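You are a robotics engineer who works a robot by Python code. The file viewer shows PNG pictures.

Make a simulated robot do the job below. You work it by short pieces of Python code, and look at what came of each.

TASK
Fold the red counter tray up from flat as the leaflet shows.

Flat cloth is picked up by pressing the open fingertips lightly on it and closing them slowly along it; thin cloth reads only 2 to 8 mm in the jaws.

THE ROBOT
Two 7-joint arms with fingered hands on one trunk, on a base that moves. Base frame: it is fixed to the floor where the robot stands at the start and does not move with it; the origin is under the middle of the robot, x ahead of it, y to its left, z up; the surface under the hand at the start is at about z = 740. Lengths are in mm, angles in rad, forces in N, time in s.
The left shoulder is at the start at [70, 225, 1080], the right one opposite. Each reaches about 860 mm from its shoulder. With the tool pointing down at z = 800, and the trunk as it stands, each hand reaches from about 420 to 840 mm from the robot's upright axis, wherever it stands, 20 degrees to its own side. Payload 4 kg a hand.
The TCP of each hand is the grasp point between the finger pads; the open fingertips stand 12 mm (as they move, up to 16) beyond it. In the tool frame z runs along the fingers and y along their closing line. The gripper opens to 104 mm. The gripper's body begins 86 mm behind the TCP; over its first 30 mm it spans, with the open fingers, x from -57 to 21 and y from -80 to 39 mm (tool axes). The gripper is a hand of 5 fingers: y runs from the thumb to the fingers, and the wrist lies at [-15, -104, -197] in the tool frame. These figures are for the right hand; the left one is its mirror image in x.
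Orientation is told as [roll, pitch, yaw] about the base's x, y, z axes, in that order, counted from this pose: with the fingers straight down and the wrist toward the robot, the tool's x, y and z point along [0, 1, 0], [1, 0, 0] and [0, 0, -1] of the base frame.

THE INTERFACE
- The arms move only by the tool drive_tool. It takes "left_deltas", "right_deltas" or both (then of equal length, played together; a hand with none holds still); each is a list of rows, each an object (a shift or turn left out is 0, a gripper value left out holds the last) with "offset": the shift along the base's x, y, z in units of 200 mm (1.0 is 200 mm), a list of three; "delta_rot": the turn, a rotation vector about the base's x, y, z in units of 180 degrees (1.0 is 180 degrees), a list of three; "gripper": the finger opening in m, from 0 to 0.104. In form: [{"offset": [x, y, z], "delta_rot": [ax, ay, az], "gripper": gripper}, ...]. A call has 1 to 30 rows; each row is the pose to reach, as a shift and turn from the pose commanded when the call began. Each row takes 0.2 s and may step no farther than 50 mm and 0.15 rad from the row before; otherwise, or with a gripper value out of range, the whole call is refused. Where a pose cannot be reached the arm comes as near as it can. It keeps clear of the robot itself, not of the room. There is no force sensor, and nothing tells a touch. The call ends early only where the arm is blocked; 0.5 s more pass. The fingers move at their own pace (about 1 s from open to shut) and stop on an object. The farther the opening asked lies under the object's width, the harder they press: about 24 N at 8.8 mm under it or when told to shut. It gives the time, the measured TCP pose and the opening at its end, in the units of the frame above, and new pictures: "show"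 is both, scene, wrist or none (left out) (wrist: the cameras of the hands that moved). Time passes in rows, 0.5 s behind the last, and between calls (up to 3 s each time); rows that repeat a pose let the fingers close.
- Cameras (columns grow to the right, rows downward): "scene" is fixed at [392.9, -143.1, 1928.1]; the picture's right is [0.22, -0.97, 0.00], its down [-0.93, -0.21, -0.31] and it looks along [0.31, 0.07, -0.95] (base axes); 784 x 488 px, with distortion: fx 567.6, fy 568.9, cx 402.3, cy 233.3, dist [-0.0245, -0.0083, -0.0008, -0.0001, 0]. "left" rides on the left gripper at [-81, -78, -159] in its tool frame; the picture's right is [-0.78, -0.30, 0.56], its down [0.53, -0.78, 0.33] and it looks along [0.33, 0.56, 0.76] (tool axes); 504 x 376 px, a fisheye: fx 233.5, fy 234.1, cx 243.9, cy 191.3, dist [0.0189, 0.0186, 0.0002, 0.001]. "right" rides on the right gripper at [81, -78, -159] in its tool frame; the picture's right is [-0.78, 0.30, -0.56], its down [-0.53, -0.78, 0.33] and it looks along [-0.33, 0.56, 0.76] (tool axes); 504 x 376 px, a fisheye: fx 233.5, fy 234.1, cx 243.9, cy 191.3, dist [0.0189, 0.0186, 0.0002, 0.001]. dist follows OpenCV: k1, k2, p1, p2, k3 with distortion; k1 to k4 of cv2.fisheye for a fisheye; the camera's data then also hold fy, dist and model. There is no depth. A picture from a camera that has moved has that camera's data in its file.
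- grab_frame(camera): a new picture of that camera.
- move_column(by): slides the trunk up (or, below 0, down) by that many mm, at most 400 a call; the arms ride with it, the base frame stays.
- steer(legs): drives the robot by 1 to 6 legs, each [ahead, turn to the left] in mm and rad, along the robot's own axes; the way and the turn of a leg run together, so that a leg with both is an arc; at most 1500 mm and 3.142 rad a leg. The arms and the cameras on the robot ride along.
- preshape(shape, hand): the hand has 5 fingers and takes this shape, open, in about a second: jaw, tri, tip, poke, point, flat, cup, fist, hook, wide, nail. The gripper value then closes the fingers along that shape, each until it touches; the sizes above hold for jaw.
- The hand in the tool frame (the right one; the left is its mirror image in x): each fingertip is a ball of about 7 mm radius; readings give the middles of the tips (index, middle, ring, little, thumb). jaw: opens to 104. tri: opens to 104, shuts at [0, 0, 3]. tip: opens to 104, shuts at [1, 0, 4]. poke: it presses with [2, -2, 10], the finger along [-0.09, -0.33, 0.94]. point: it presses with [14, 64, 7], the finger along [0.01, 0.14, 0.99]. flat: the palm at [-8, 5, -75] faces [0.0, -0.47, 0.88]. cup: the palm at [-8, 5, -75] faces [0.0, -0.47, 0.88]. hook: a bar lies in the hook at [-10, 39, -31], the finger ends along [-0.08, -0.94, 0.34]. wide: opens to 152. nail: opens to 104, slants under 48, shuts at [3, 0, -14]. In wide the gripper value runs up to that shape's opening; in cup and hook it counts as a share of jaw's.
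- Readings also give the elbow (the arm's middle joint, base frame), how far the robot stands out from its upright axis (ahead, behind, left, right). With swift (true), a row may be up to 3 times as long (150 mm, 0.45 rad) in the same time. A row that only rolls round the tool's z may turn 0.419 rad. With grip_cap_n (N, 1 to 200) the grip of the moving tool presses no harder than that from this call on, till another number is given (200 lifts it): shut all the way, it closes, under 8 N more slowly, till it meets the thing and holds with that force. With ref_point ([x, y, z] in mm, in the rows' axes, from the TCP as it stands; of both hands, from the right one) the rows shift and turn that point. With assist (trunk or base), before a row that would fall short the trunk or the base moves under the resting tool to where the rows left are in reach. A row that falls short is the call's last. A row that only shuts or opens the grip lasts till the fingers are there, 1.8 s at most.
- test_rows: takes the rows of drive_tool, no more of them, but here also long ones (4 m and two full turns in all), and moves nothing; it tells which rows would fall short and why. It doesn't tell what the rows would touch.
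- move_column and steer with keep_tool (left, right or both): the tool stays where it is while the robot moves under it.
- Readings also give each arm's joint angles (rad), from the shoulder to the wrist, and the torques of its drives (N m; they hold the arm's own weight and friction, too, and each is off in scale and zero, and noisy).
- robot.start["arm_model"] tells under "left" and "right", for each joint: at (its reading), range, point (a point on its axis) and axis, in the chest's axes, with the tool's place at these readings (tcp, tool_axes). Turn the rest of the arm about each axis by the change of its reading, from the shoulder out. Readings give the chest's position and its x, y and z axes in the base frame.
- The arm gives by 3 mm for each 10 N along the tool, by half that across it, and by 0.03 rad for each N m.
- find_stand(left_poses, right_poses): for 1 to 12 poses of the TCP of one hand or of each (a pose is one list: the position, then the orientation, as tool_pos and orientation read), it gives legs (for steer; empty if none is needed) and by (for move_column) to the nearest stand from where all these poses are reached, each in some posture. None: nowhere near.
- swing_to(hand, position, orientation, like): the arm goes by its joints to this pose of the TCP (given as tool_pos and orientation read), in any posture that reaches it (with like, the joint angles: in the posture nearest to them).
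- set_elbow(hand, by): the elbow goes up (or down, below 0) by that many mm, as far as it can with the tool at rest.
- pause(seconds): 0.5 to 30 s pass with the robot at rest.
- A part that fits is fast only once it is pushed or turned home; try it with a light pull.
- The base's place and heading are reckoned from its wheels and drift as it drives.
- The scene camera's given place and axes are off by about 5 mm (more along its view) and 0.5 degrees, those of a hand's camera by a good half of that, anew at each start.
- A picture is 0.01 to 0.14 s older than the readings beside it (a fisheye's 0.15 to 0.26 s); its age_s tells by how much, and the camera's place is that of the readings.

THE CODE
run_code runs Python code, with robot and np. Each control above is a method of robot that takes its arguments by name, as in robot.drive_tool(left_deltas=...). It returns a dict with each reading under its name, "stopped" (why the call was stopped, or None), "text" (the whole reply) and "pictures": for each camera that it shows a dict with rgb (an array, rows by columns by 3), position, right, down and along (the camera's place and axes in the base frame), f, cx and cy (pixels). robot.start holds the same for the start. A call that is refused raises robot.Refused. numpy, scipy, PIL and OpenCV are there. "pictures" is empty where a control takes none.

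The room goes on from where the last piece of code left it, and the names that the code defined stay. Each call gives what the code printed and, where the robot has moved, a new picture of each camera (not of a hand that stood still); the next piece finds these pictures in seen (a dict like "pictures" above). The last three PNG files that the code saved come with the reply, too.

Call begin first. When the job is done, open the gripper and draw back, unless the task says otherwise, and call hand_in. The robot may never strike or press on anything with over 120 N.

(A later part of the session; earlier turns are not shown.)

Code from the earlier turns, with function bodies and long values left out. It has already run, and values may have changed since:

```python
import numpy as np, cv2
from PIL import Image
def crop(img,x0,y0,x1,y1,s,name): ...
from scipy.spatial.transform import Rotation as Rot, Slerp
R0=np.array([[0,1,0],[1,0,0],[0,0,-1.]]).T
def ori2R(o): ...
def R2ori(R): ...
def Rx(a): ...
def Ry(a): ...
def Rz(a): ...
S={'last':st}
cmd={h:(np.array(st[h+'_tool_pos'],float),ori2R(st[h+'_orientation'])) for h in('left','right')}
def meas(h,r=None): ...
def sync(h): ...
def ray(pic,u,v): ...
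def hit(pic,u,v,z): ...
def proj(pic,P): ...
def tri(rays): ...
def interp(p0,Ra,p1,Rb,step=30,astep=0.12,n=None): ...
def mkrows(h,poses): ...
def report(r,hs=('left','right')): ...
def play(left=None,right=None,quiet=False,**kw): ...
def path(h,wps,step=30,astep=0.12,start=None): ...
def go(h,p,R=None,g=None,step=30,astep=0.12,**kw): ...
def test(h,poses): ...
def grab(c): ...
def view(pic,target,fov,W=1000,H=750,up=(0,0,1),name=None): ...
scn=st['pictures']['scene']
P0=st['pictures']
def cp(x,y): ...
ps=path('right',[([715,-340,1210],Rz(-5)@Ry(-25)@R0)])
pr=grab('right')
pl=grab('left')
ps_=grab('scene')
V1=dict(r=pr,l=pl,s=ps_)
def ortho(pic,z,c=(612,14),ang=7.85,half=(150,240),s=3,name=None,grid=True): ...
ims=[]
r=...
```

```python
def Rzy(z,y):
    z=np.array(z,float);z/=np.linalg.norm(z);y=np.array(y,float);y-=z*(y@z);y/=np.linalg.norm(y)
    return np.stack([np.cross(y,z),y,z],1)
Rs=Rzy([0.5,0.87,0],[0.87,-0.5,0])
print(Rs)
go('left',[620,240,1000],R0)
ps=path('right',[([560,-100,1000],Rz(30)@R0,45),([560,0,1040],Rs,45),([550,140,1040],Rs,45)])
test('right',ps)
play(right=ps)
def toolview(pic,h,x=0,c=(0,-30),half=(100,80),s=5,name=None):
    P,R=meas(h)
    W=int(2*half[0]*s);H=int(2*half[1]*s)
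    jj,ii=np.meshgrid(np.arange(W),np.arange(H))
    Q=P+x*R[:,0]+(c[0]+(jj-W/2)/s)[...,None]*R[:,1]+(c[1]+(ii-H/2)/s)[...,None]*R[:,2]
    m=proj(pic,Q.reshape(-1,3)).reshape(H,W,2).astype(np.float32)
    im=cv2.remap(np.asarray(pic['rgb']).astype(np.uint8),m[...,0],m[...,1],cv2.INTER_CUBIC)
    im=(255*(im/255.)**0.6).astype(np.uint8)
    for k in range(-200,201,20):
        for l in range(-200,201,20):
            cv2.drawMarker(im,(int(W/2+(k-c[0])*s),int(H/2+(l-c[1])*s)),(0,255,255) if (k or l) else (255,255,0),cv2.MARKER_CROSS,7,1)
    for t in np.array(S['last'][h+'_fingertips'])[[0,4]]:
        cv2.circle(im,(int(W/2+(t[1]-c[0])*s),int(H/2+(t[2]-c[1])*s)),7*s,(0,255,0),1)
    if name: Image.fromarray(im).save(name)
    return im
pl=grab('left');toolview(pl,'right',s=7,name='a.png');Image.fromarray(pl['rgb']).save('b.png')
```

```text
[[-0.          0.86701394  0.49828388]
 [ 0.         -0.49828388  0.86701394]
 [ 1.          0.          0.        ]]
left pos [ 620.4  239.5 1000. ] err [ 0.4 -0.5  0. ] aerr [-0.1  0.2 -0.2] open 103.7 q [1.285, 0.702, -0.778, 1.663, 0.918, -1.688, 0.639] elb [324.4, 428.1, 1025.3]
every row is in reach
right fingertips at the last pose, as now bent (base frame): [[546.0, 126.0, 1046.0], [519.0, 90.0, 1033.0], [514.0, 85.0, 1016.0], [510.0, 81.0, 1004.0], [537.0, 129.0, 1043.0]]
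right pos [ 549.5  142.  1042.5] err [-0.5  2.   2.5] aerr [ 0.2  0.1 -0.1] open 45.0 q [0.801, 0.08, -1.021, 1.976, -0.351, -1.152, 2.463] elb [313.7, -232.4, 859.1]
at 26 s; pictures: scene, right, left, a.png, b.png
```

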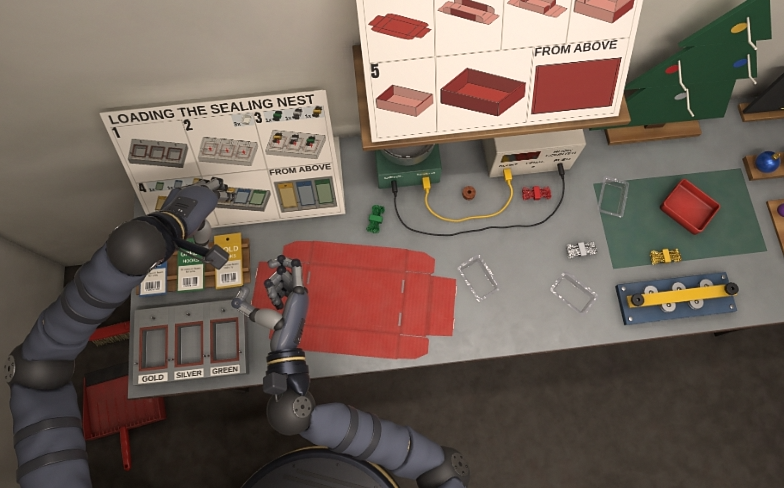

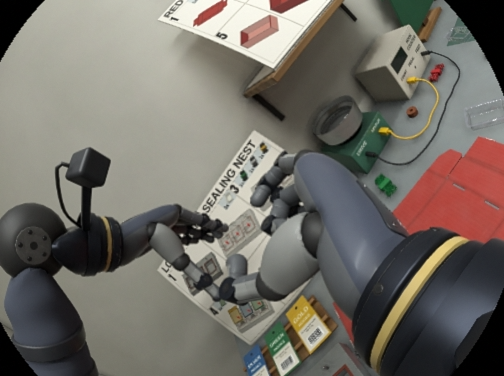

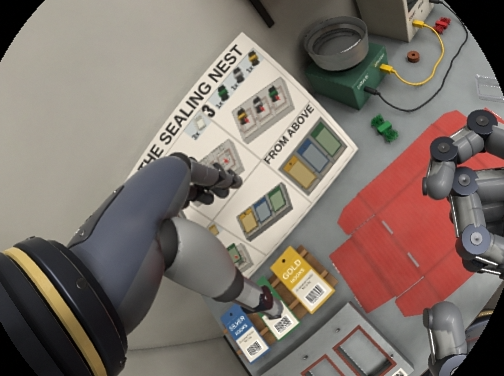

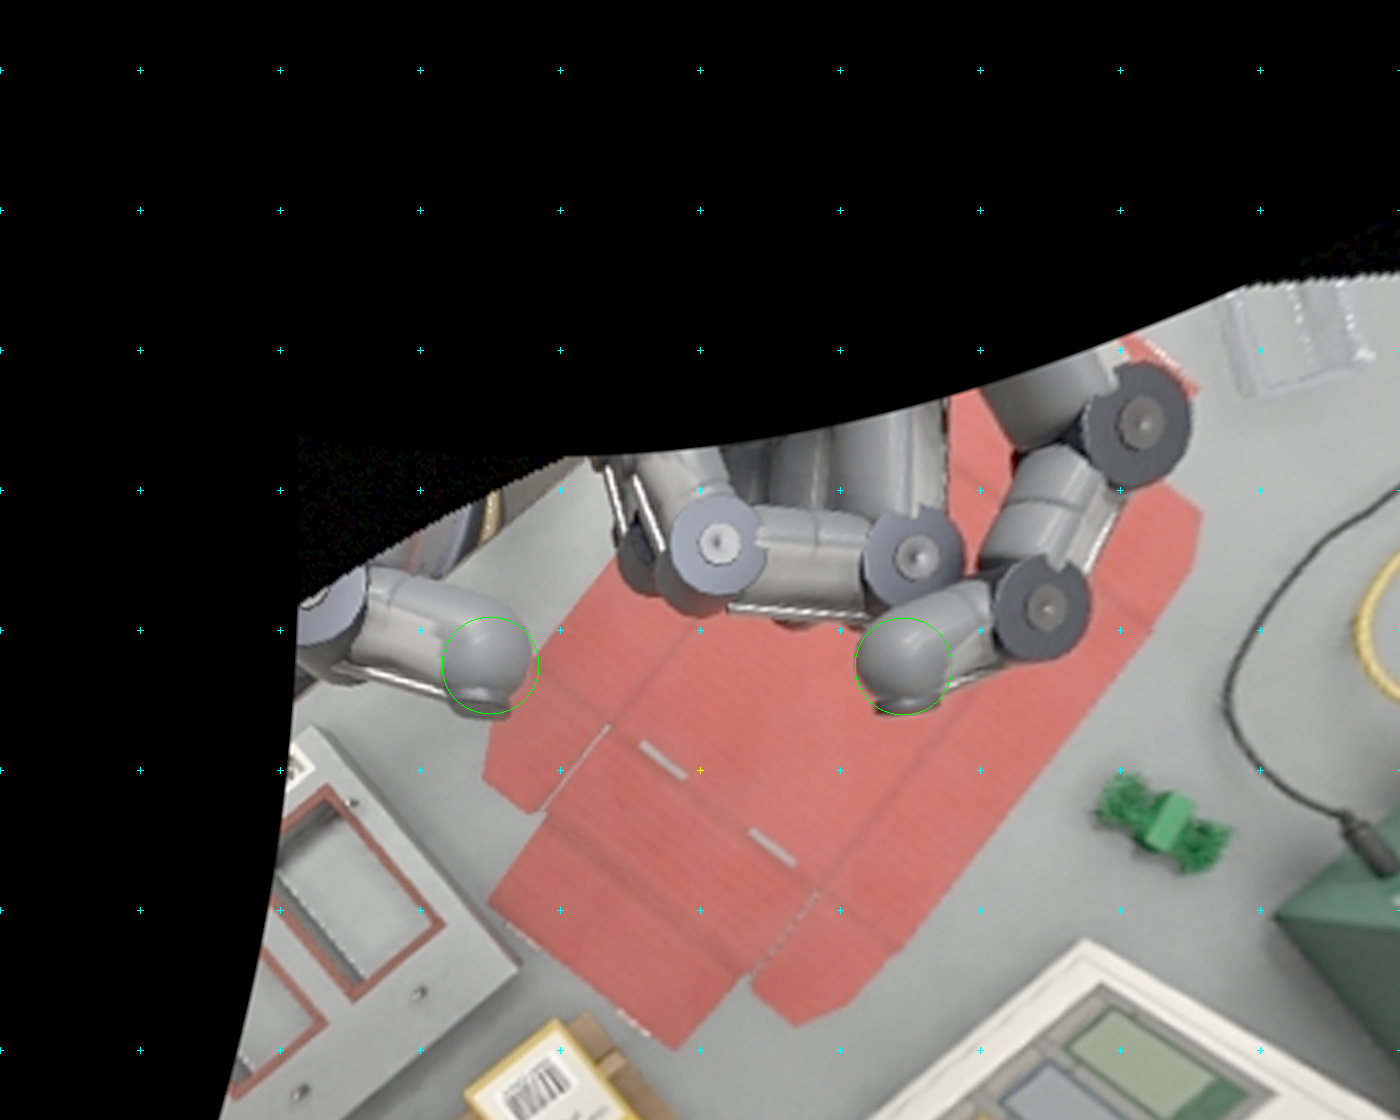

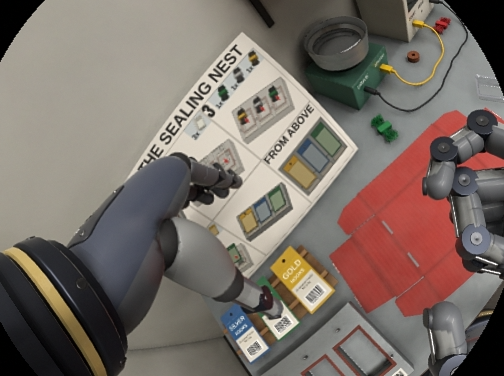

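```python
go('left',[550,215,1095],R0)
ims=[];SH={}
def shot(lbl):
    pl=grab('left');im=toolview(pl,'right',c=(0,-65),half=(110,95),s=2.2 if False else 3)
    cv2.putText(im,lbl,(10,30),0,1,(255,255,0),2);ims.append(im);SH[lbl]=S['last']['right_fingertips'];print(lbl,SH[lbl])
def shape(h,s):
    r=robot.preshape(shape=s,hand=h);S['last']=r
    if r['stopped']: print(r['text'])
    return r
def grip(h,g,n=3,**kw): return play(**{h:[(*cmd[h],g)]*n},quiet=True,**kw)
shot('nail45')
shape('right','jaw');grip('right',104);shot('jaw104')
grip('right',40);shot('jaw40')
grip('right',0);shot('jaw0')
shape('right','tip');grip('right',0);shot('tip0')
shape('right','poke');robot.pause(seconds=0.7);shot('poke')
Image.fromarray(np.vstack([np.hstack(ims[:3]),np.hstack(ims[3:6])])).save('a.png')
```

```text
left pos [ 548.3  217.6 1096.4] err [-1.7  2.6  1.4] aerr [ 0.1 -0.1 -0.1] open 103.7 q [1.592, 0.757, -0.894, 1.801, 1.171, -1.862, 0.827] elb [322.0, 440.5, 1099.6]
nail45 [[0.8, 29.0, -14.8], [-8.0, -3.3, -46.9], [-25.6, -7.6, -55.8], [-35.6, -7.4, -62.3], [1.3, -29.9, -14.9]]
jaw104 [[6.3, 58.1, 2.9], [-11.4, 59.2, 3.6], [-27.0, 59.9, 0.9], [-43.1, 57.1, -19.0], [0.2, -60.0, 1.5]]
jaw40 [[6.1, 25.9, 3.9], [-11.1, 27.1, 2.9], [-26.8, 26.8, -0.4], [-42.1, 30.3, -12.1], [-0.1, -27.3, 3.4]]
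jaw0 [[6.3, 3.5, 4.1], [-10.0, 3.0, 3.1], [-27.0, 4.2, 0.8], [-42.9, 5.4, -12.2], [-0.6, -2.0, 1.1]]
tip0 [[-0.3, 29.9, 3.8], [-9.3, -4.9, -47.4], [-25.1, -6.6, -54.6], [-36.2, -8.5, -61.8], [0.2, -9.2, 3.4]]
poke [[1.6, 5.1, 4.0], [-8.3, -2.4, -41.1], [-25.3, -6.7, -49.9], [-39.6, -8.5, -54.1], [10.2, 1.4, -37.9]]
at 43 s; pictures: scene, right, left, a.png
```

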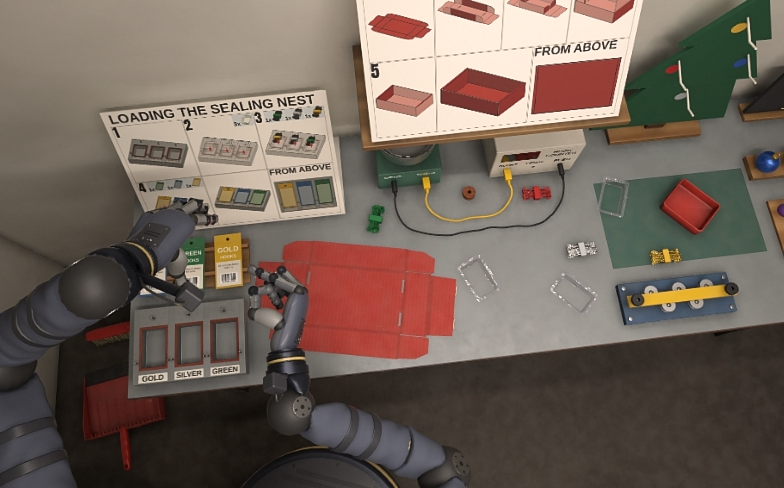

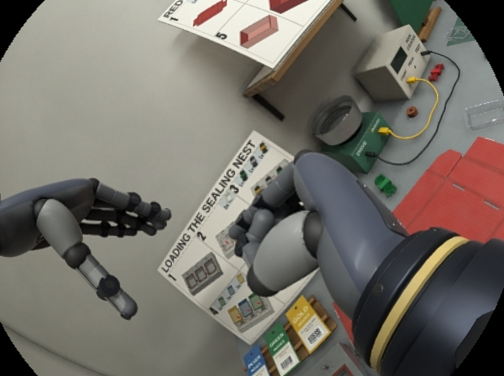

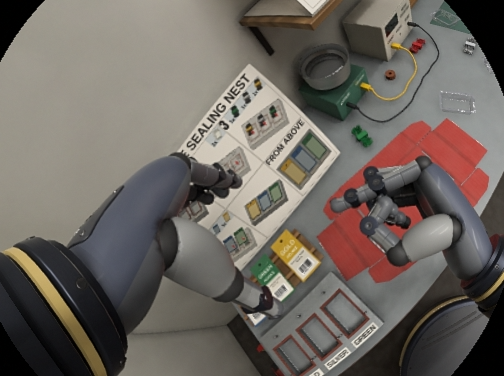

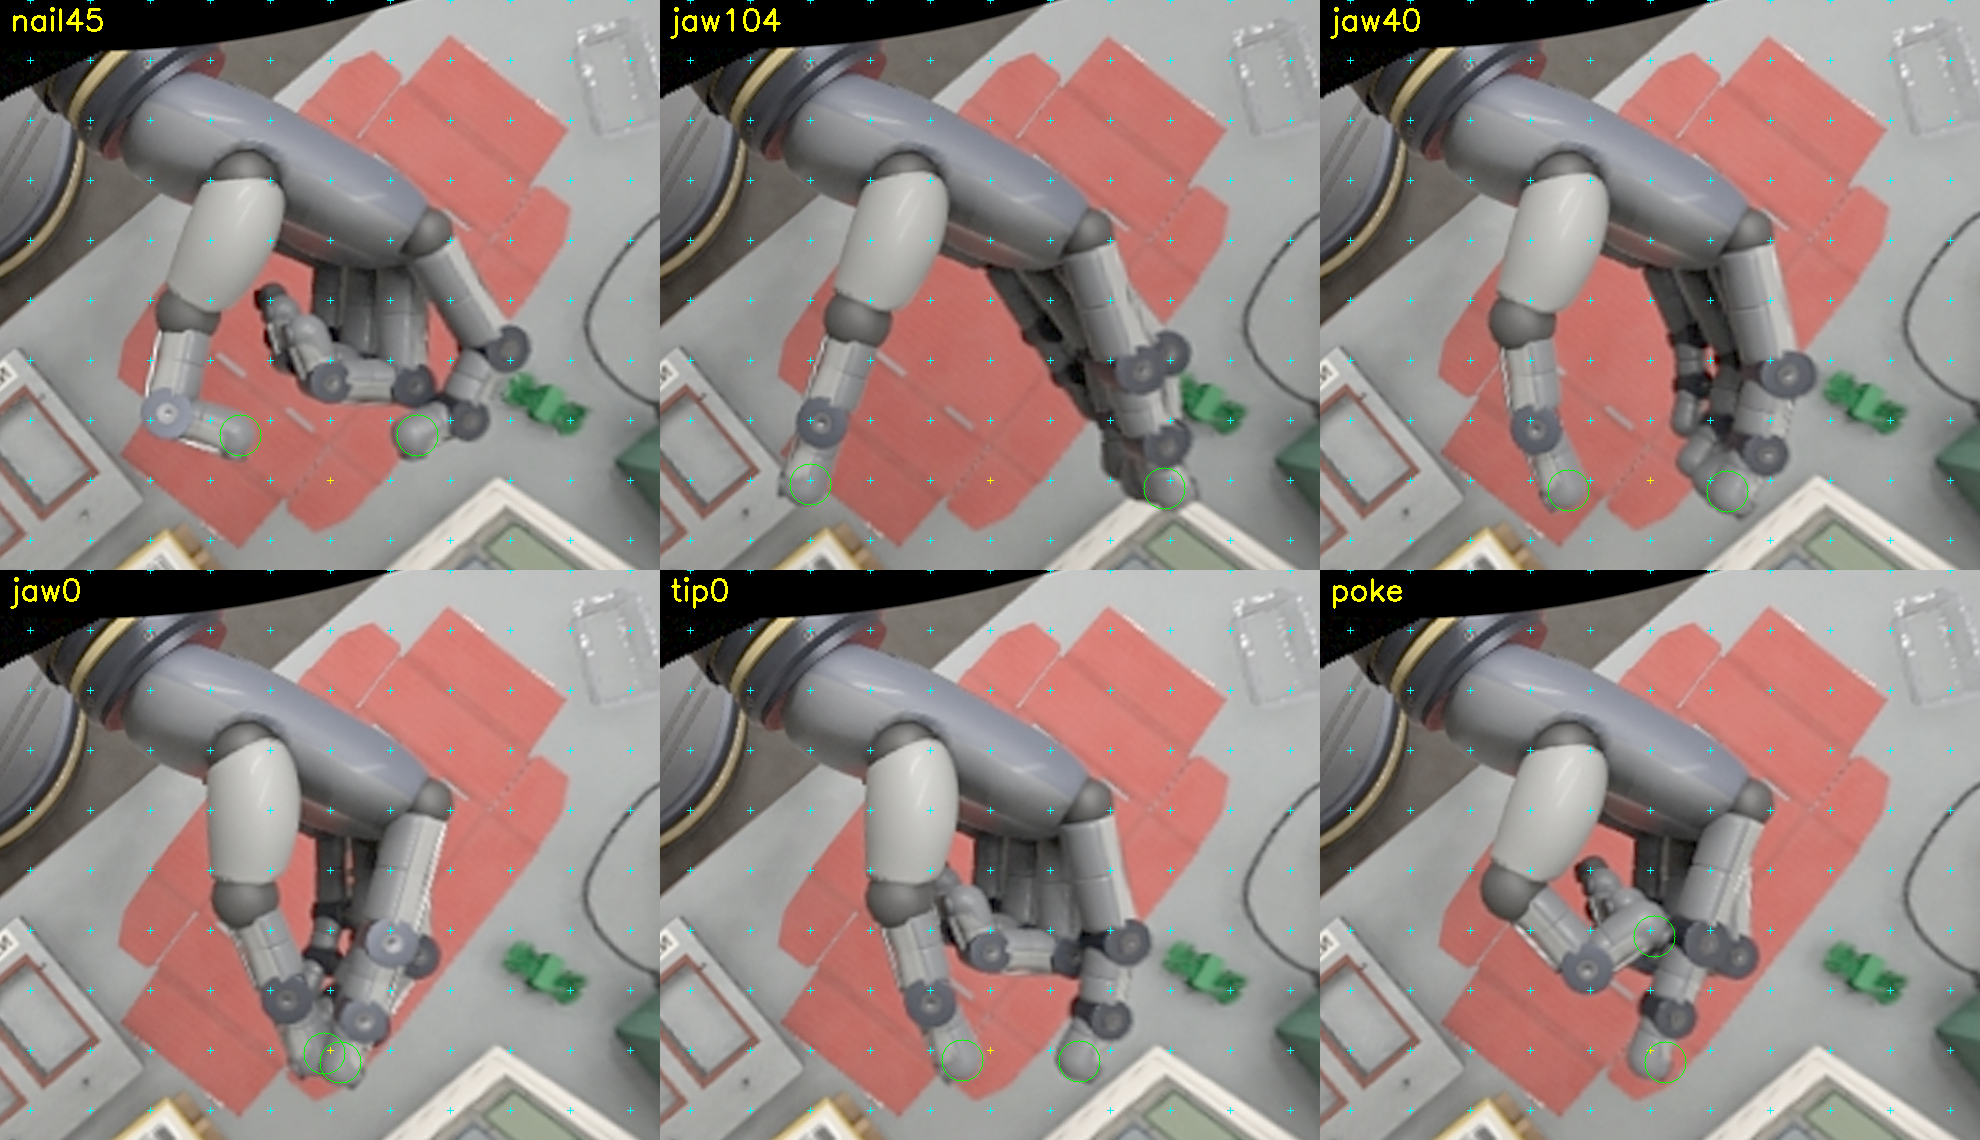

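```python
ims=[]
for s in ('point','flat','hook','wide','fist'):
    shape('right',s);S['last']=robot.pause(seconds=0.7);shot(s)
shape('right','tip');grip('right',0,6);S['last']=robot.pause(seconds=0.7);shot('tip0')
Image.fromarray(np.vstack([np.hstack(ims[:3]),np.hstack(ims[3:6])])).save('a.png')
print(S['last']['text'])
```

```text
point [[14.3, 63.1, 0.2], [-10.4, -7.6, -56.8], [-25.7, -10.4, -63.0], [-37.3, -9.9, -66.7], [18.2, 30.9, -27.2]]
flat [[11.8, 96.5, -25.0], [-11.0, 105.7, -20.0], [-32.5, 97.0, -24.4], [-55.1, 74.7, -36.3], [39.6, 56.0, -47.1]]
hook [[7.7, 33.6, -16.5], [-9.7, 37.4, -10.5], [-29.0, 31.9, -16.5], [-46.4, 20.6, -29.9], [49.0, 47.8, -42.1]]
wide [[6.5, 81.9, -14.5], [-11.0, 82.9, -12.2], [-27.8, 83.2, -17.0], [-46.1, 77.5, -36.5], [-0.3, -84.1, -15.6]]
fist [[4.9, -5.4, -57.9], [-9.6, -6.7, -56.7], [-25.0, -9.9, -62.0], [-36.9, -9.9, -67.8], [19.7, 17.5, -19.6]]
tip0 [[2.0, 1.4, 3.1], [-9.1, -2.6, -59.0], [-24.4, -4.1, -66.2], [-37.8, -5.6, -70.7], [-3.7, -4.6, 1.4]]
clock: 59.2
left_tool_pos: [546.7, 217.0, 1095.7]
left_orientation: [0.002, -0.002, -0.002]
left_opening: 103.7
left_shape: jaw
left_fingertips: [[-6.8, 57.7, 3.0], [11.4, 58.7, 4.6], [27.8, 60.0, 0.5], [43.1, 57.7, -19.2], [0.1, -58.8, 2.2]]
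left_joint angles: [1.59, 0.757, -0.892, 1.803, 1.171, -1.862, 0.829]
left_joint torques: [14.13, -0.43, 5.49, 0.29, -0.7, 0.45, -0.02]
left_elbow: [318.8, 440.1, 1096.0]
right_tool_pos: [549.6, 142.0, 1042.4]
right_orientation: [1.571, 0.003, -0.523]
right_opening: 0.0
right_shape: tip
right_fingertips: [[2.0, 1.4, 3.1], [-9.1, -2.6, -59.0], [-24.4, -4.1, -66.2], [-37.8, -5.6, -70.7], [-3.7, -4.6, 1.4]]
right_joint angles: [0.808, 0.086, -1.028, 1.976, -0.347, -1.154, 2.471]
right_joint torques: [15.34, -2.94, 1.84, 4.92, -0.87, 1.07, -0.31]
right_elbow: [317.5, -237.6, 860.7]
trunk travel left (down, up): [-575.0, 365.0]
robot x, y, heading: [1.2, -1.2, -0.001]
stands out: [623.0, 270.0, 521.0, 311.0]
chest position: [-0.5, -0.6, 1080.4]
chest axes: [[1.0, 0.0, -0.0002], [0.0, 1.0, -0.0001], [0.0002, 0.0001, 1.0]]
at 59 s; pictures: scene, a.png
```

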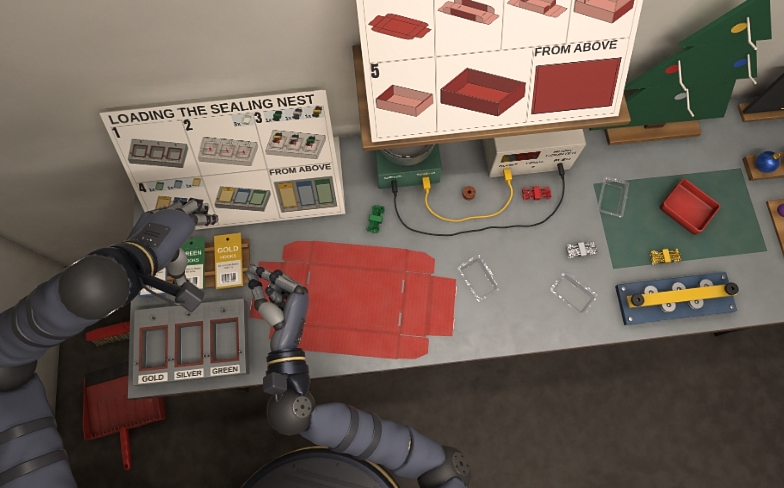

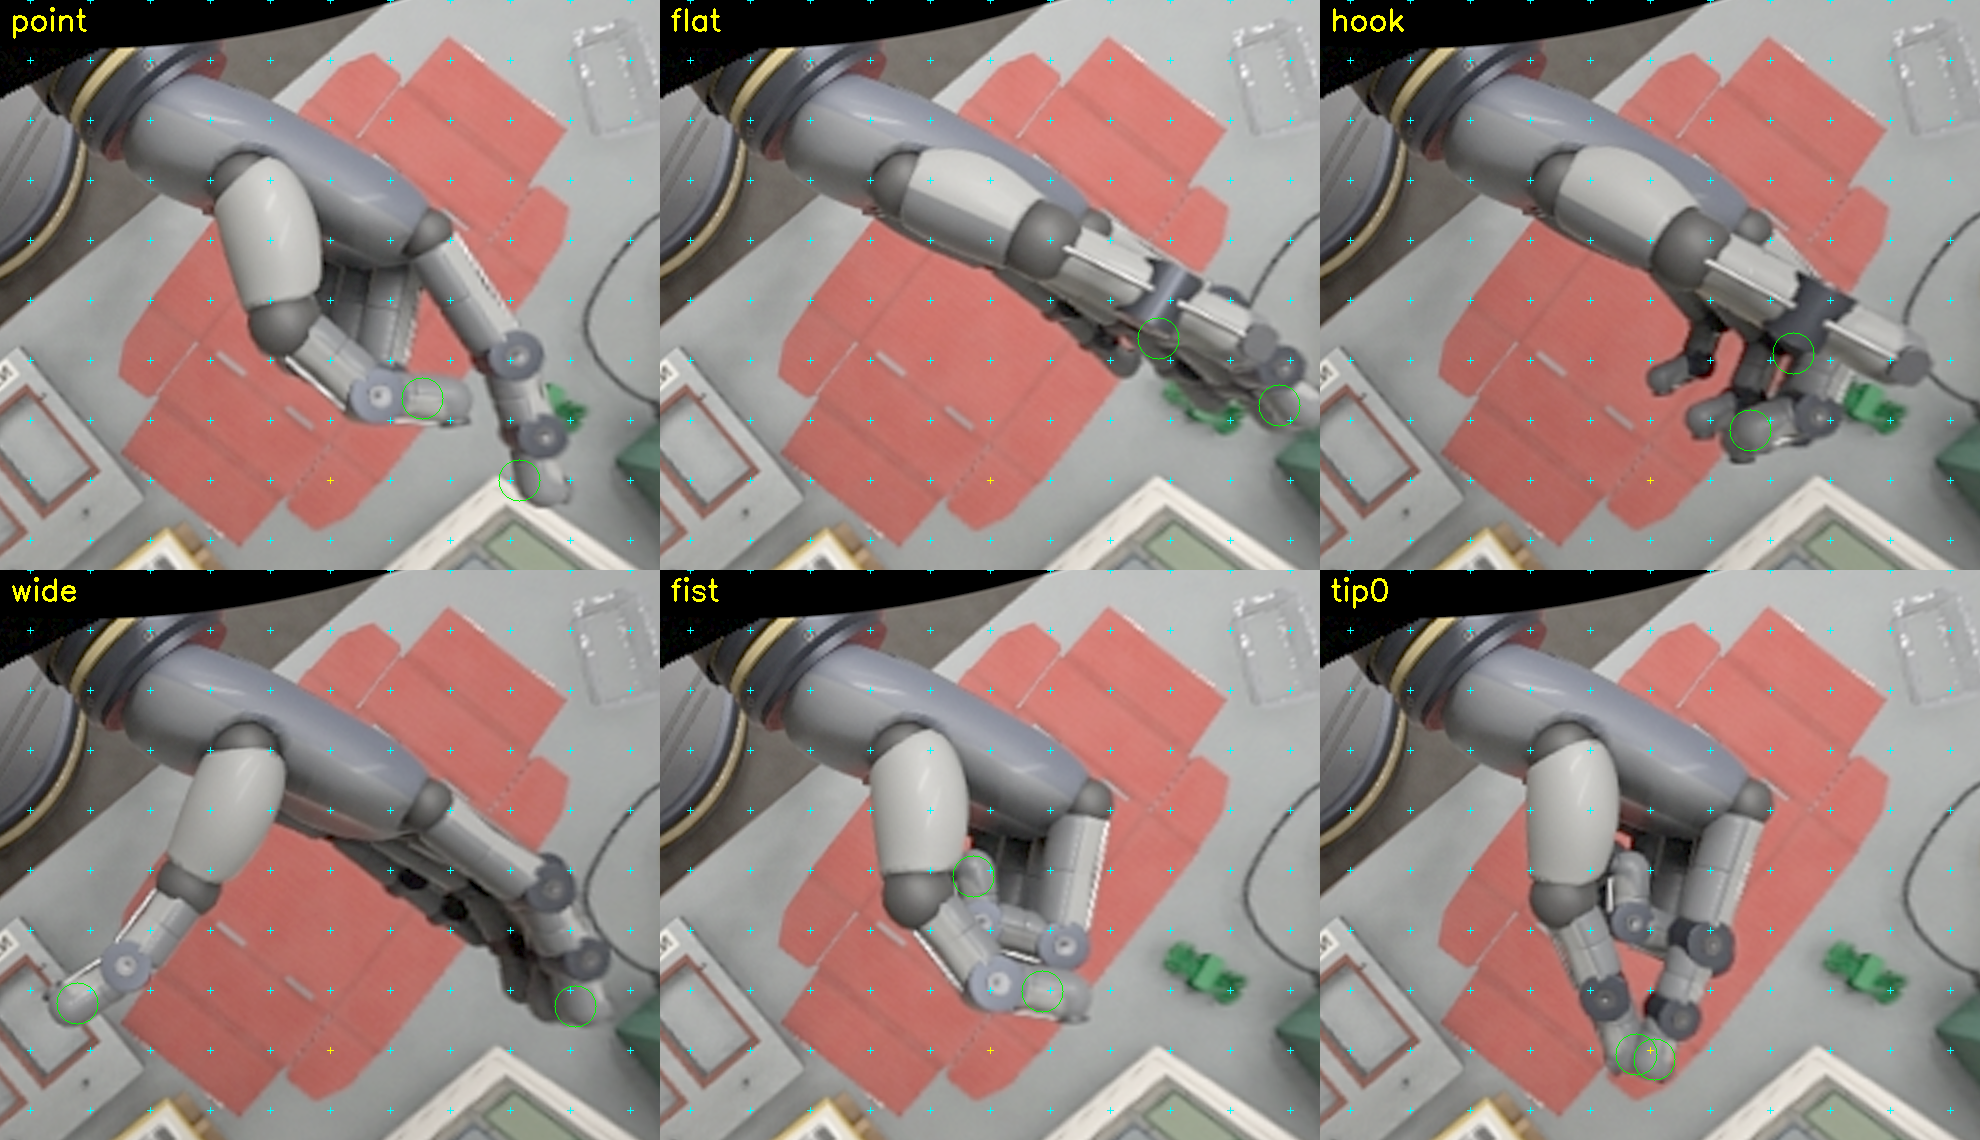

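```python
T={'c':np.array([598.0,13.5]),'a':8.0,'z':740.0}
def TR(): return Rz(T['a'])
def TP(u,v,h): return np.array([*T['c'],T['z']])+TR()@np.array([u,v,h],float)
def PT(P): return TR().T@(np.array(P,float)-np.array([*T['c'],T['z']]))
def HO(yaw=0,pitch=0,roll=0): return TR()@Rz(yaw)@Ry(pitch)@Rx(roll)@R0
def tips(h,r=None):
    r=r or S['last'];P,R=meas(h,r);return np.array([PT(P+R@np.array(t)) for t in r[h+'_fingertips']])
def at(pt,R,tp): return TP(*pt)-R@np.array(tp,float)
play(right=path('right',[([560,0,1040],Rs),([560,-130,980],Rz(20)@R0)]))
shape('right','nail');grip('right',45)
shape('left','poke')
RL=HO(-70)
pk=[-1.6,5.1,4.0]
ps=path('left',[(at((0,80,200),RL,pk),RL),(at((0,70,40),RL,pk),RL)])
test('left',ps)
play(left=ps);print(tips('left').round(1),S['last']['left_fingertips'])
```

```text
right pos [ 561.3 -131.4  979. ] err [ 1.3 -1.4 -1. ] aerr [-0.   0.4 -0.1] open 0.0 q [1.607, 0.77, -1.304, 1.871, 1.246, -1.37, 0.757] elb [321.6, -442.0, 1093.0]
every row is in reach
left fingertips at the last pose, as now bent (base frame): [[589.0, 81.0, 779.0], [594.0, 95.0, 828.0], [606.0, 106.0, 836.0], [617.0, 113.0, 839.0], [578.0, 82.0, 822.0]]
left pos [587.1  89.6 783.1] err [-0.2  1.5 -0.9] aerr [ 0.  -0.1  0.3] open 0.1 q [1.03, 0.581, -1.052, 1.515, 1.309, -1.11, -0.33] elb [319.8, 389.6, 940.9]
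[[ -2.2  75.3  39.5]
 [  7.   83.1  90.1]
 [ 20.8  92.2  99.2]
 [ 31.7  96.8 105.3]
 [ -7.2  77.4  83.9]] [[-2.4, 0.8, 3.6], [9.0, -3.3, -47.0], [25.1, -7.1, -56.1], [36.9, -7.6, -62.2], [-6.3, -2.9, -40.8]]
at 72 s; pictures: scene, right, left
```

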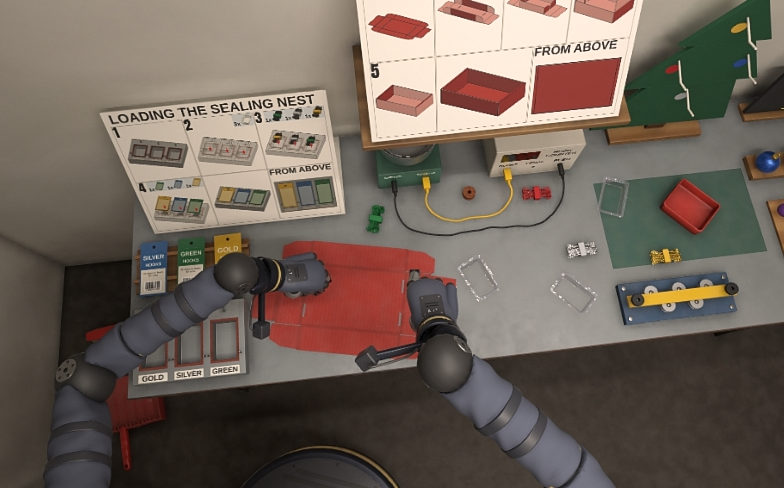

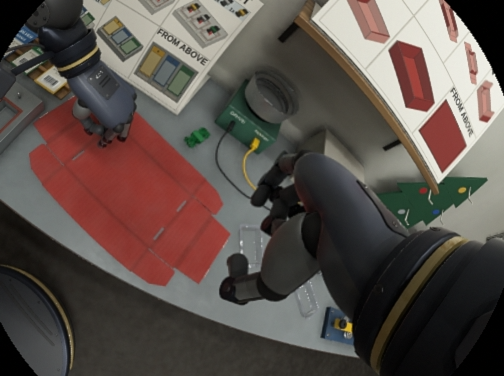

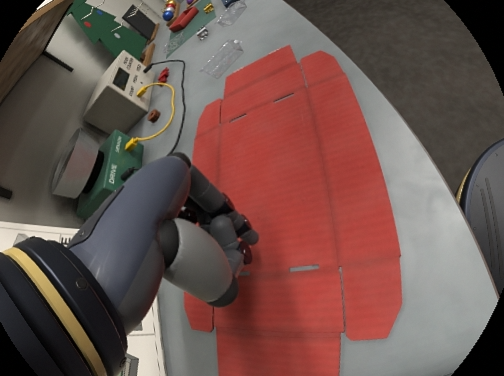

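```python
pk=[-2.4,0.8,3.6]
V2=dict(l=grab('left'),r=grab('right'))
for h in (22,16,13,11,9,7,5):
    r=go('left',at((-10,70,h),RL,pk),RL,quiet=True)
    P,R=meas('left')
    print(h,tips('left')[0].round(1),(P-cmd['left'][0]).round(1),r['left_fingertips'][0],r['left_joint torques'])
ortho(V2['l'],741,c=T['c'],ang=T['a'],name='a.png');
```

```text
22 [-8.9 69.7 22.3] [ 1.1 -0.2  0.3] [-2.4, 0.8, 3.6] [15.79, 0.29, 6.33, 3.51, 0.04, 0.75, 0.07]
16 [-12.4  70.   16.9] [-2.4 -0.4  0.9] [-2.4, 0.8, 3.6] [15.41, 1.2, 6.1, 3.86, 0.15, 0.71, -0.04]
13 [-9.7 71.  13.5] [0.2 1.  0.5] [-2.4, 0.8, 3.6] [15.36, 0.82, 6.52, 3.97, 0.06, 0.71, -0.02]
11 [-11.8  70.4  11.4] [-1.9  0.1  0.4] [-2.4, 0.8, 3.6] [15.65, 0.9, 6.37, 3.64, 0.13, 0.7, 0.04]
9 [-10.2  71.6  10.2] [-0.4  1.5  1.2] [-2.4, 0.8, 3.6] [15.95, 0.52, 5.89, 3.8, 0.02, 0.47, 0.08]
7 [-10.   71.1  10.8] [-0.3  0.7  3.5] [-2.1, 0.5, 3.3] [14.42, 1.09, 5.56, 2.89, -0.19, 0.5, -0.07]
5 [-9.8 71.2  9.3] [ 0.2 -0.2  3.7] [-1.9, -0.5, 3.0] [12.05, 1.43, 4.51, 2.35, -0.22, 0.11, -0.05]
at 77 s; pictures: scene, left, a.png
```

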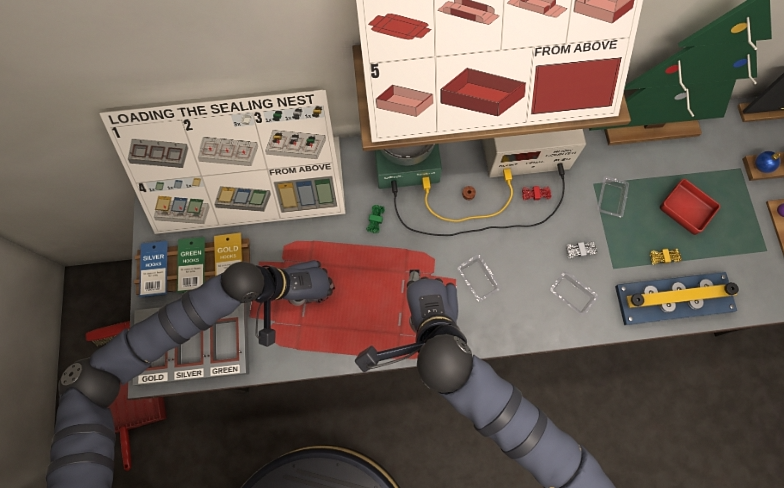

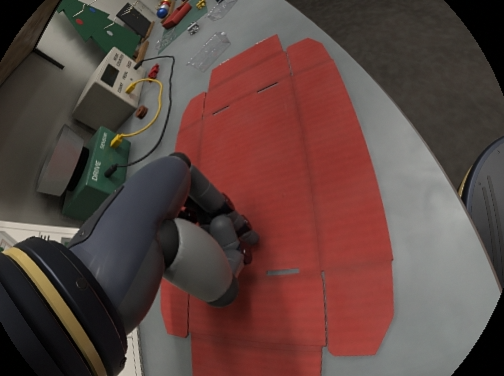

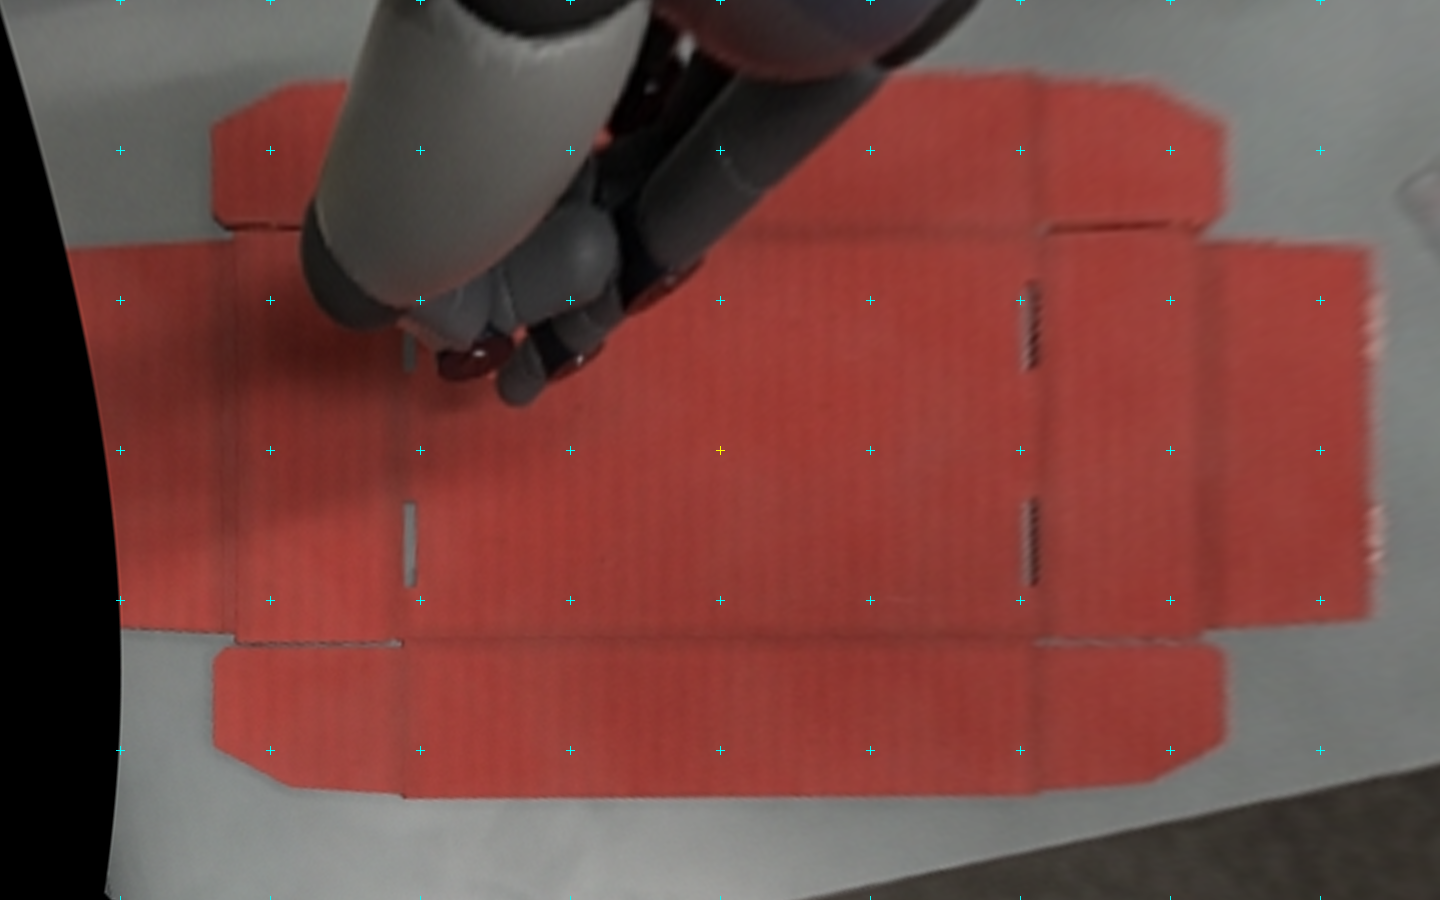

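```python
RR=HO(0,-8)
th=[1.3,-29.9,-14.9]
ps=path('right',[(at((-128,-45,120),RR,th),RR),(at((-128,-45,30),RR,th),RR)])
test('right',ps)
play(right=ps);print(tips('right').round(1),S['last']['right_fingertips'])
def O(pic,h=3,name=None,**k): return ortho(pic,T['z']+h,c=T['c'],ang=T['a'],name=name,**k)
V3=dict(l=grab('left'),r=grab('right'))
O(V3['l'],name='a.png');O(V3['r'],name='b.png');
```

```text
every row is in reach
right fingertips at the last pose, as now bent (base frame): [[536.0, -41.0, 778.0], [500.0, -56.0, 806.0], [498.0, -73.0, 814.0], [498.0, -84.0, 821.0], [477.0, -49.0, 771.0]]
right pos [508.7 -48.  764.3] err [-0.4 -2.2  4.9] aerr [ 0.2 -0.2  0.2] open 45.0 q [1.208, 0.572, -1.63, 2.04, 0.394, -1.353, 1.477] elb [339.0, -388.4, 975.6]
[[ -69.8  -47.3   42.8]
 [-106.6  -57.9   70.4]
 [-111.3  -73.7   78.1]
 [-113.3  -84.5   84.7]
 [-129.1  -47.3   35.2]] [[1.1, 29.5, -14.4], [-9.3, -3.0, -47.0], [-25.0, -6.6, -55.4], [-35.8, -7.7, -62.2], [1.3, -30.2, -15.4]]
at 79 s; pictures: scene, right, a.png, b.png
```

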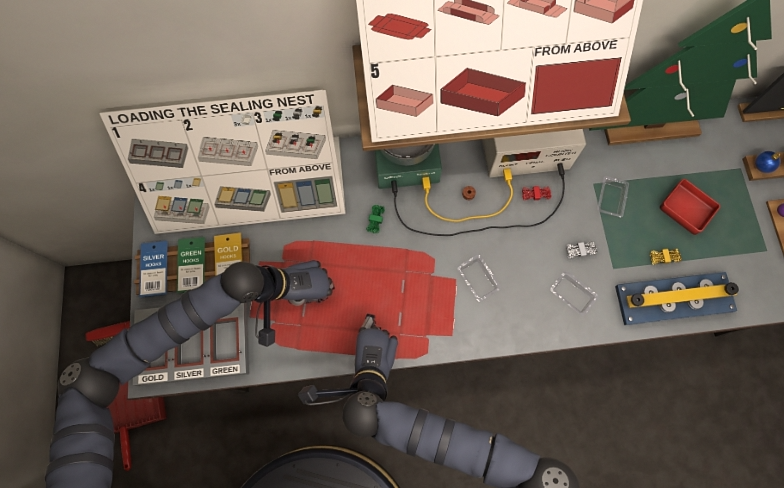

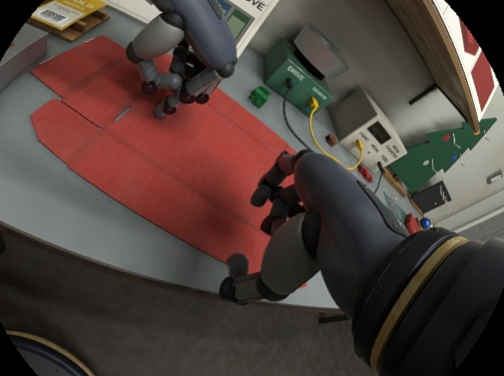

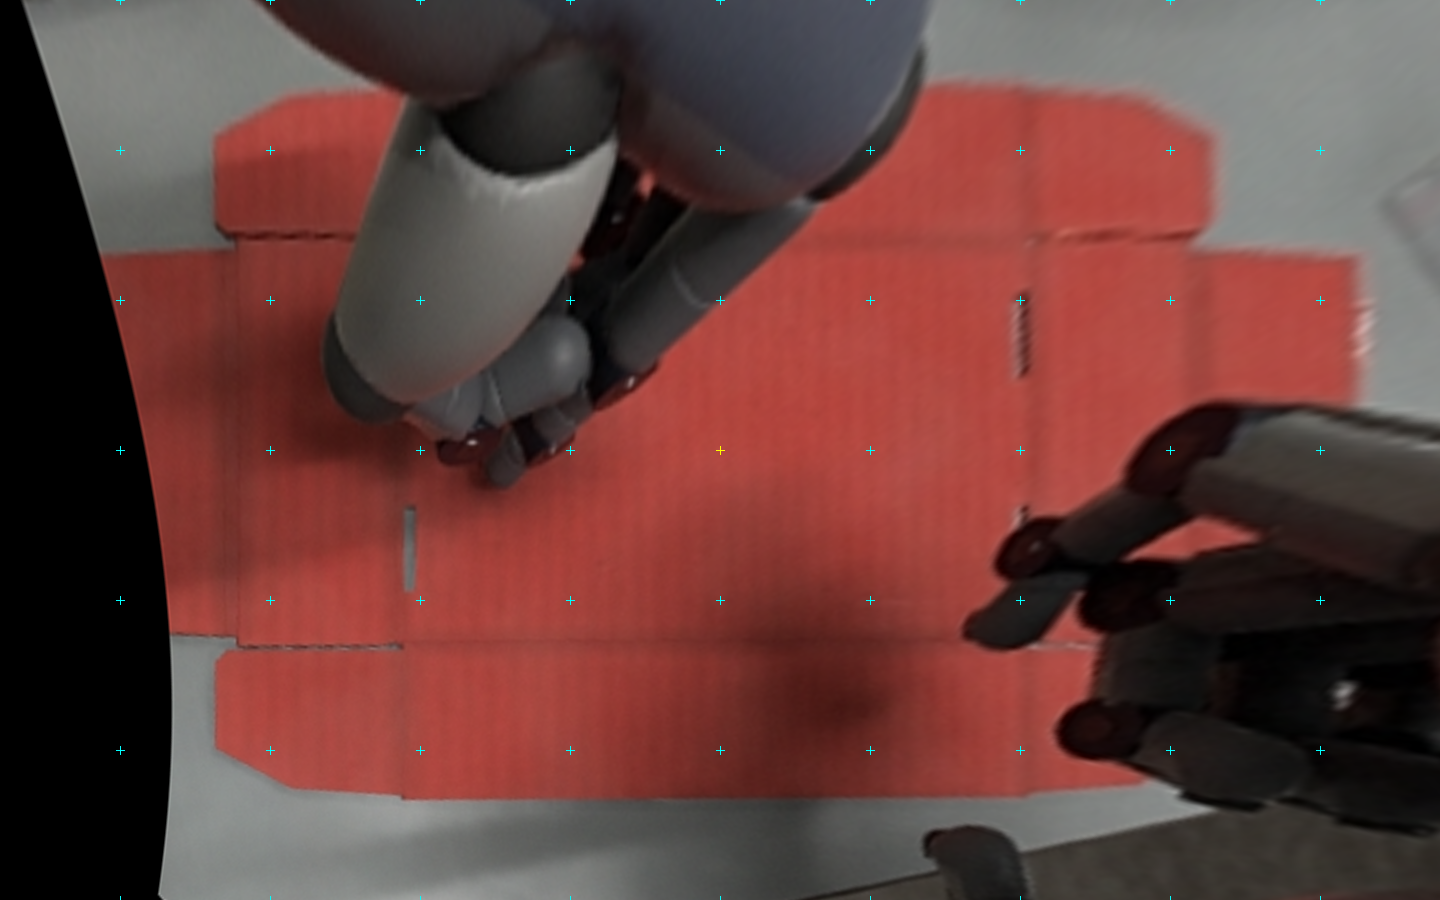

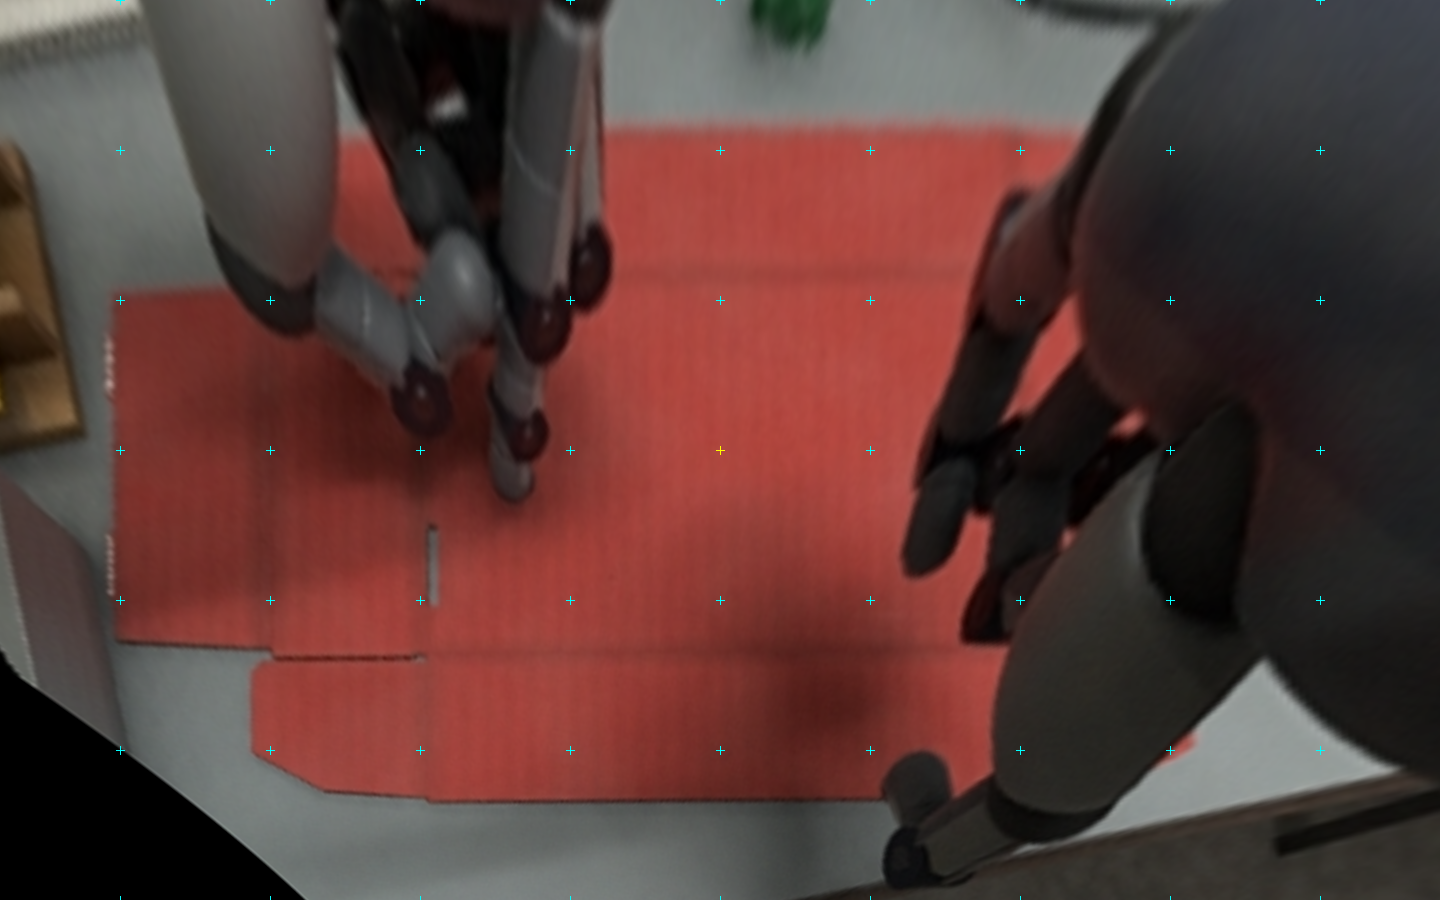

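```python
from scipy.optimize import least_squares
from scipy.ndimage import map_coordinates
S['last']=robot.pause(seconds=1.0);report(S['last'])
V4=dict(l=grab('left'),r=grab('right'))
def corr(pic,x):
    p=dict(pic);M=np.stack([pic['right'],pic['down'],pic['along']],1)
    p['position']=pic['position']+M@x[:3];M2=M@Rot.from_rotvec(np.radians(x[3:6])).as_matrix()
    p['right'],p['down'],p['along']=M2.T;return p
views=[('right',P0['right']),('left',P0['left']),('scene',P0['scene']),('right',V1['r']),('left',V1['l']),('right',V2['r']),('left',V2['l']),('right',V4['r']),('left',V4['l'])]
# x: cams 18, cx,cy,a, z, wallU, earV, flapV, flapU0, flapU1, cham1, cham2
x0=np.r_[np.zeros(18),598,13.5,8,742.5,117,166,211,63,60.5,112,100]
def segs(x):
    wu,ev,fv,f0,f1,c1,c2=x[22:29];out=[]
    for su in(1,-1):
        out.append(((su*wu,-98),(su*wu,98),(su,0),14))
        for sv in(1,-1):
            out.append(((su*76,sv*ev),(su*94,sv*ev),(0,sv),3))
            out.append(((su*f0,sv*174),(su*f1,sv*204),(su,0),4))
            n=np.array([su*18,sv*10.]);out.append(((su*c1,sv*146),(su*c2,sv*162),tuple(n/np.linalg.norm(n)),3))
    for sv in(1,-1):
        out.append(((-15,sv*fv),(15,sv*fv),(0,sv),5))
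    P=[];N=[]
    for a,b,n,k in out:
        for t in np.linspace(0,1,k): P.append(np.array(a)*(1-t)+np.array(b)*t);N.append(n)
    R=Rz(x[20])[:,:2];return np.array(P)@R.T+[x[18],x[19],x[21]],np.array(N,float)@R.T
ci={'right':0,'left':6,'scene':12}
def find(x,rng):
    obs=[];P,N=segs(x)
    for c,pic in views:
        p=corr(pic,x[ci[c]:ci[c]+6]);im=np.asarray(pic['rgb']).astype(float)
        o=[]
        for i in range(len(P)):
            s=np.linspace(-rng,rng,81);q=proj(p,P[i]+s[:,None]*N[i])
            if q.min()<1 or q[:,0].max()>im.shape[1]-2 or q[:,1].max()>im.shape[0]-2: continue
            g=map_coordinates(im[...,1],[q[:,1],q[:,0]],order=1);rr=map_coordinates(im[...,0],[q[:,1],q[:,0]],order=1)
            gi,go_=g[:8].mean(),g[-8:].mean()
            if rr[:8].mean()<1.8*gi or rr[:8].mean()<90 or go_<85 or abs(rr[-8:].mean()-go_)>20 or go_<gi+25: continue
            k=np.argmax(g>(gi+go_)/2)
            if k<3: continue
            t=((gi+go_)/2-g[k-1])/(g[k]-g[k-1]);o.append((i,*(q[k-1]*(1-t)+q[k]*t)))
        obs.append(np.array(o))
    return obs
def res(x,obs,pri=True):
    P,N=segs(x);out=[]
    Tn=np.cross(N,[0,0,1])
    for (c,pic),o in zip(views,obs):
        p=corr(pic,x[ci[c]:ci[c]+6]);i=o[:,0].astype(int)
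        a=proj(p,P[i]);t=proj(p,P[i]+Tn[i])-a;t/=np.linalg.norm(t,axis=1)[:,None];d=o[:,1:]-a
        out.append((d[:,0]*t[:,1]-d[:,1]*t[:,0])/0.7)
    if not pri: return out
    sg=np.r_[[2.5]*3,[.3]*3,[2.5]*3,[.3]*3,5,5,8,[.5]*3]
    return np.r_[np.concatenate(out),x[:18]/sg,(x[21]-742.3)/0.5]
x=x0.copy();x[12:15]=-np.stack([scn['right'],scn['down'],scn['along']])@[14,0,0]
for rng in (13,8,6):
    obs=find(x,rng);x=least_squares(res,x,args=(obs,),loss='soft_l1').x
    print([len(o) for o in obs],[round(float(np.std(r))*.7,2) for r in res(x,obs,False)])
np.set_printoptions(suppress=True,linewidth=170)
print(x[:18].reshape(3,6).round(2),x[18:].round(1))
XC=x.copy()
```

```text
left pos [580.   83.4 753.3] err [-0.1  0.1  4.7] aerr [-0.2 -0.1  0.2] open 0.1 q [0.977, 0.574, -1.077, 1.506, 1.276, -1.049, -0.34] elb [314.5, 388.5, 931.0]
right pos [509.  -46.3 764.1] err [-0.1 -0.5  4.7] aerr [ 0.2 -0.2  0.2] open 45.0 q [1.208, 0.572, -1.63, 2.039, 0.394, -1.353, 1.475] elb [339.0, -388.4, 975.6]
[75, 67, 61, 73, 78, 61, 61, 30, 35] [0.26, 0.18, 0.1, 0.37, 0.16, 0.63, 0.34, 0.7, 0.52]
[78, 67, 62, 77, 78, 64, 60, 31, 36] [0.21, 0.18, 0.1, 0.29, 0.15, 0.58, 0.27, 0.41, 0.39]
[78, 67, 62, 77, 78, 64, 61, 30, 37] [0.2, 0.17, 0.11, 0.28, 0.14, 0.54, 0.26, 0.35, 0.36]
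[[ 3.93  2.5  -7.43 -0.35  0.02  0.5 ]
 [ 1.52 -3.95  2.97  0.36  0.29  0.04]
 [ 0.38  1.87 -1.45 -0.51  0.02 -0.14]] [599.2  10.    7.9 742.4 118.3 165.7 213.6  63.5  61.7 111.2 102.7]
at 80 s; pictures: scene
```

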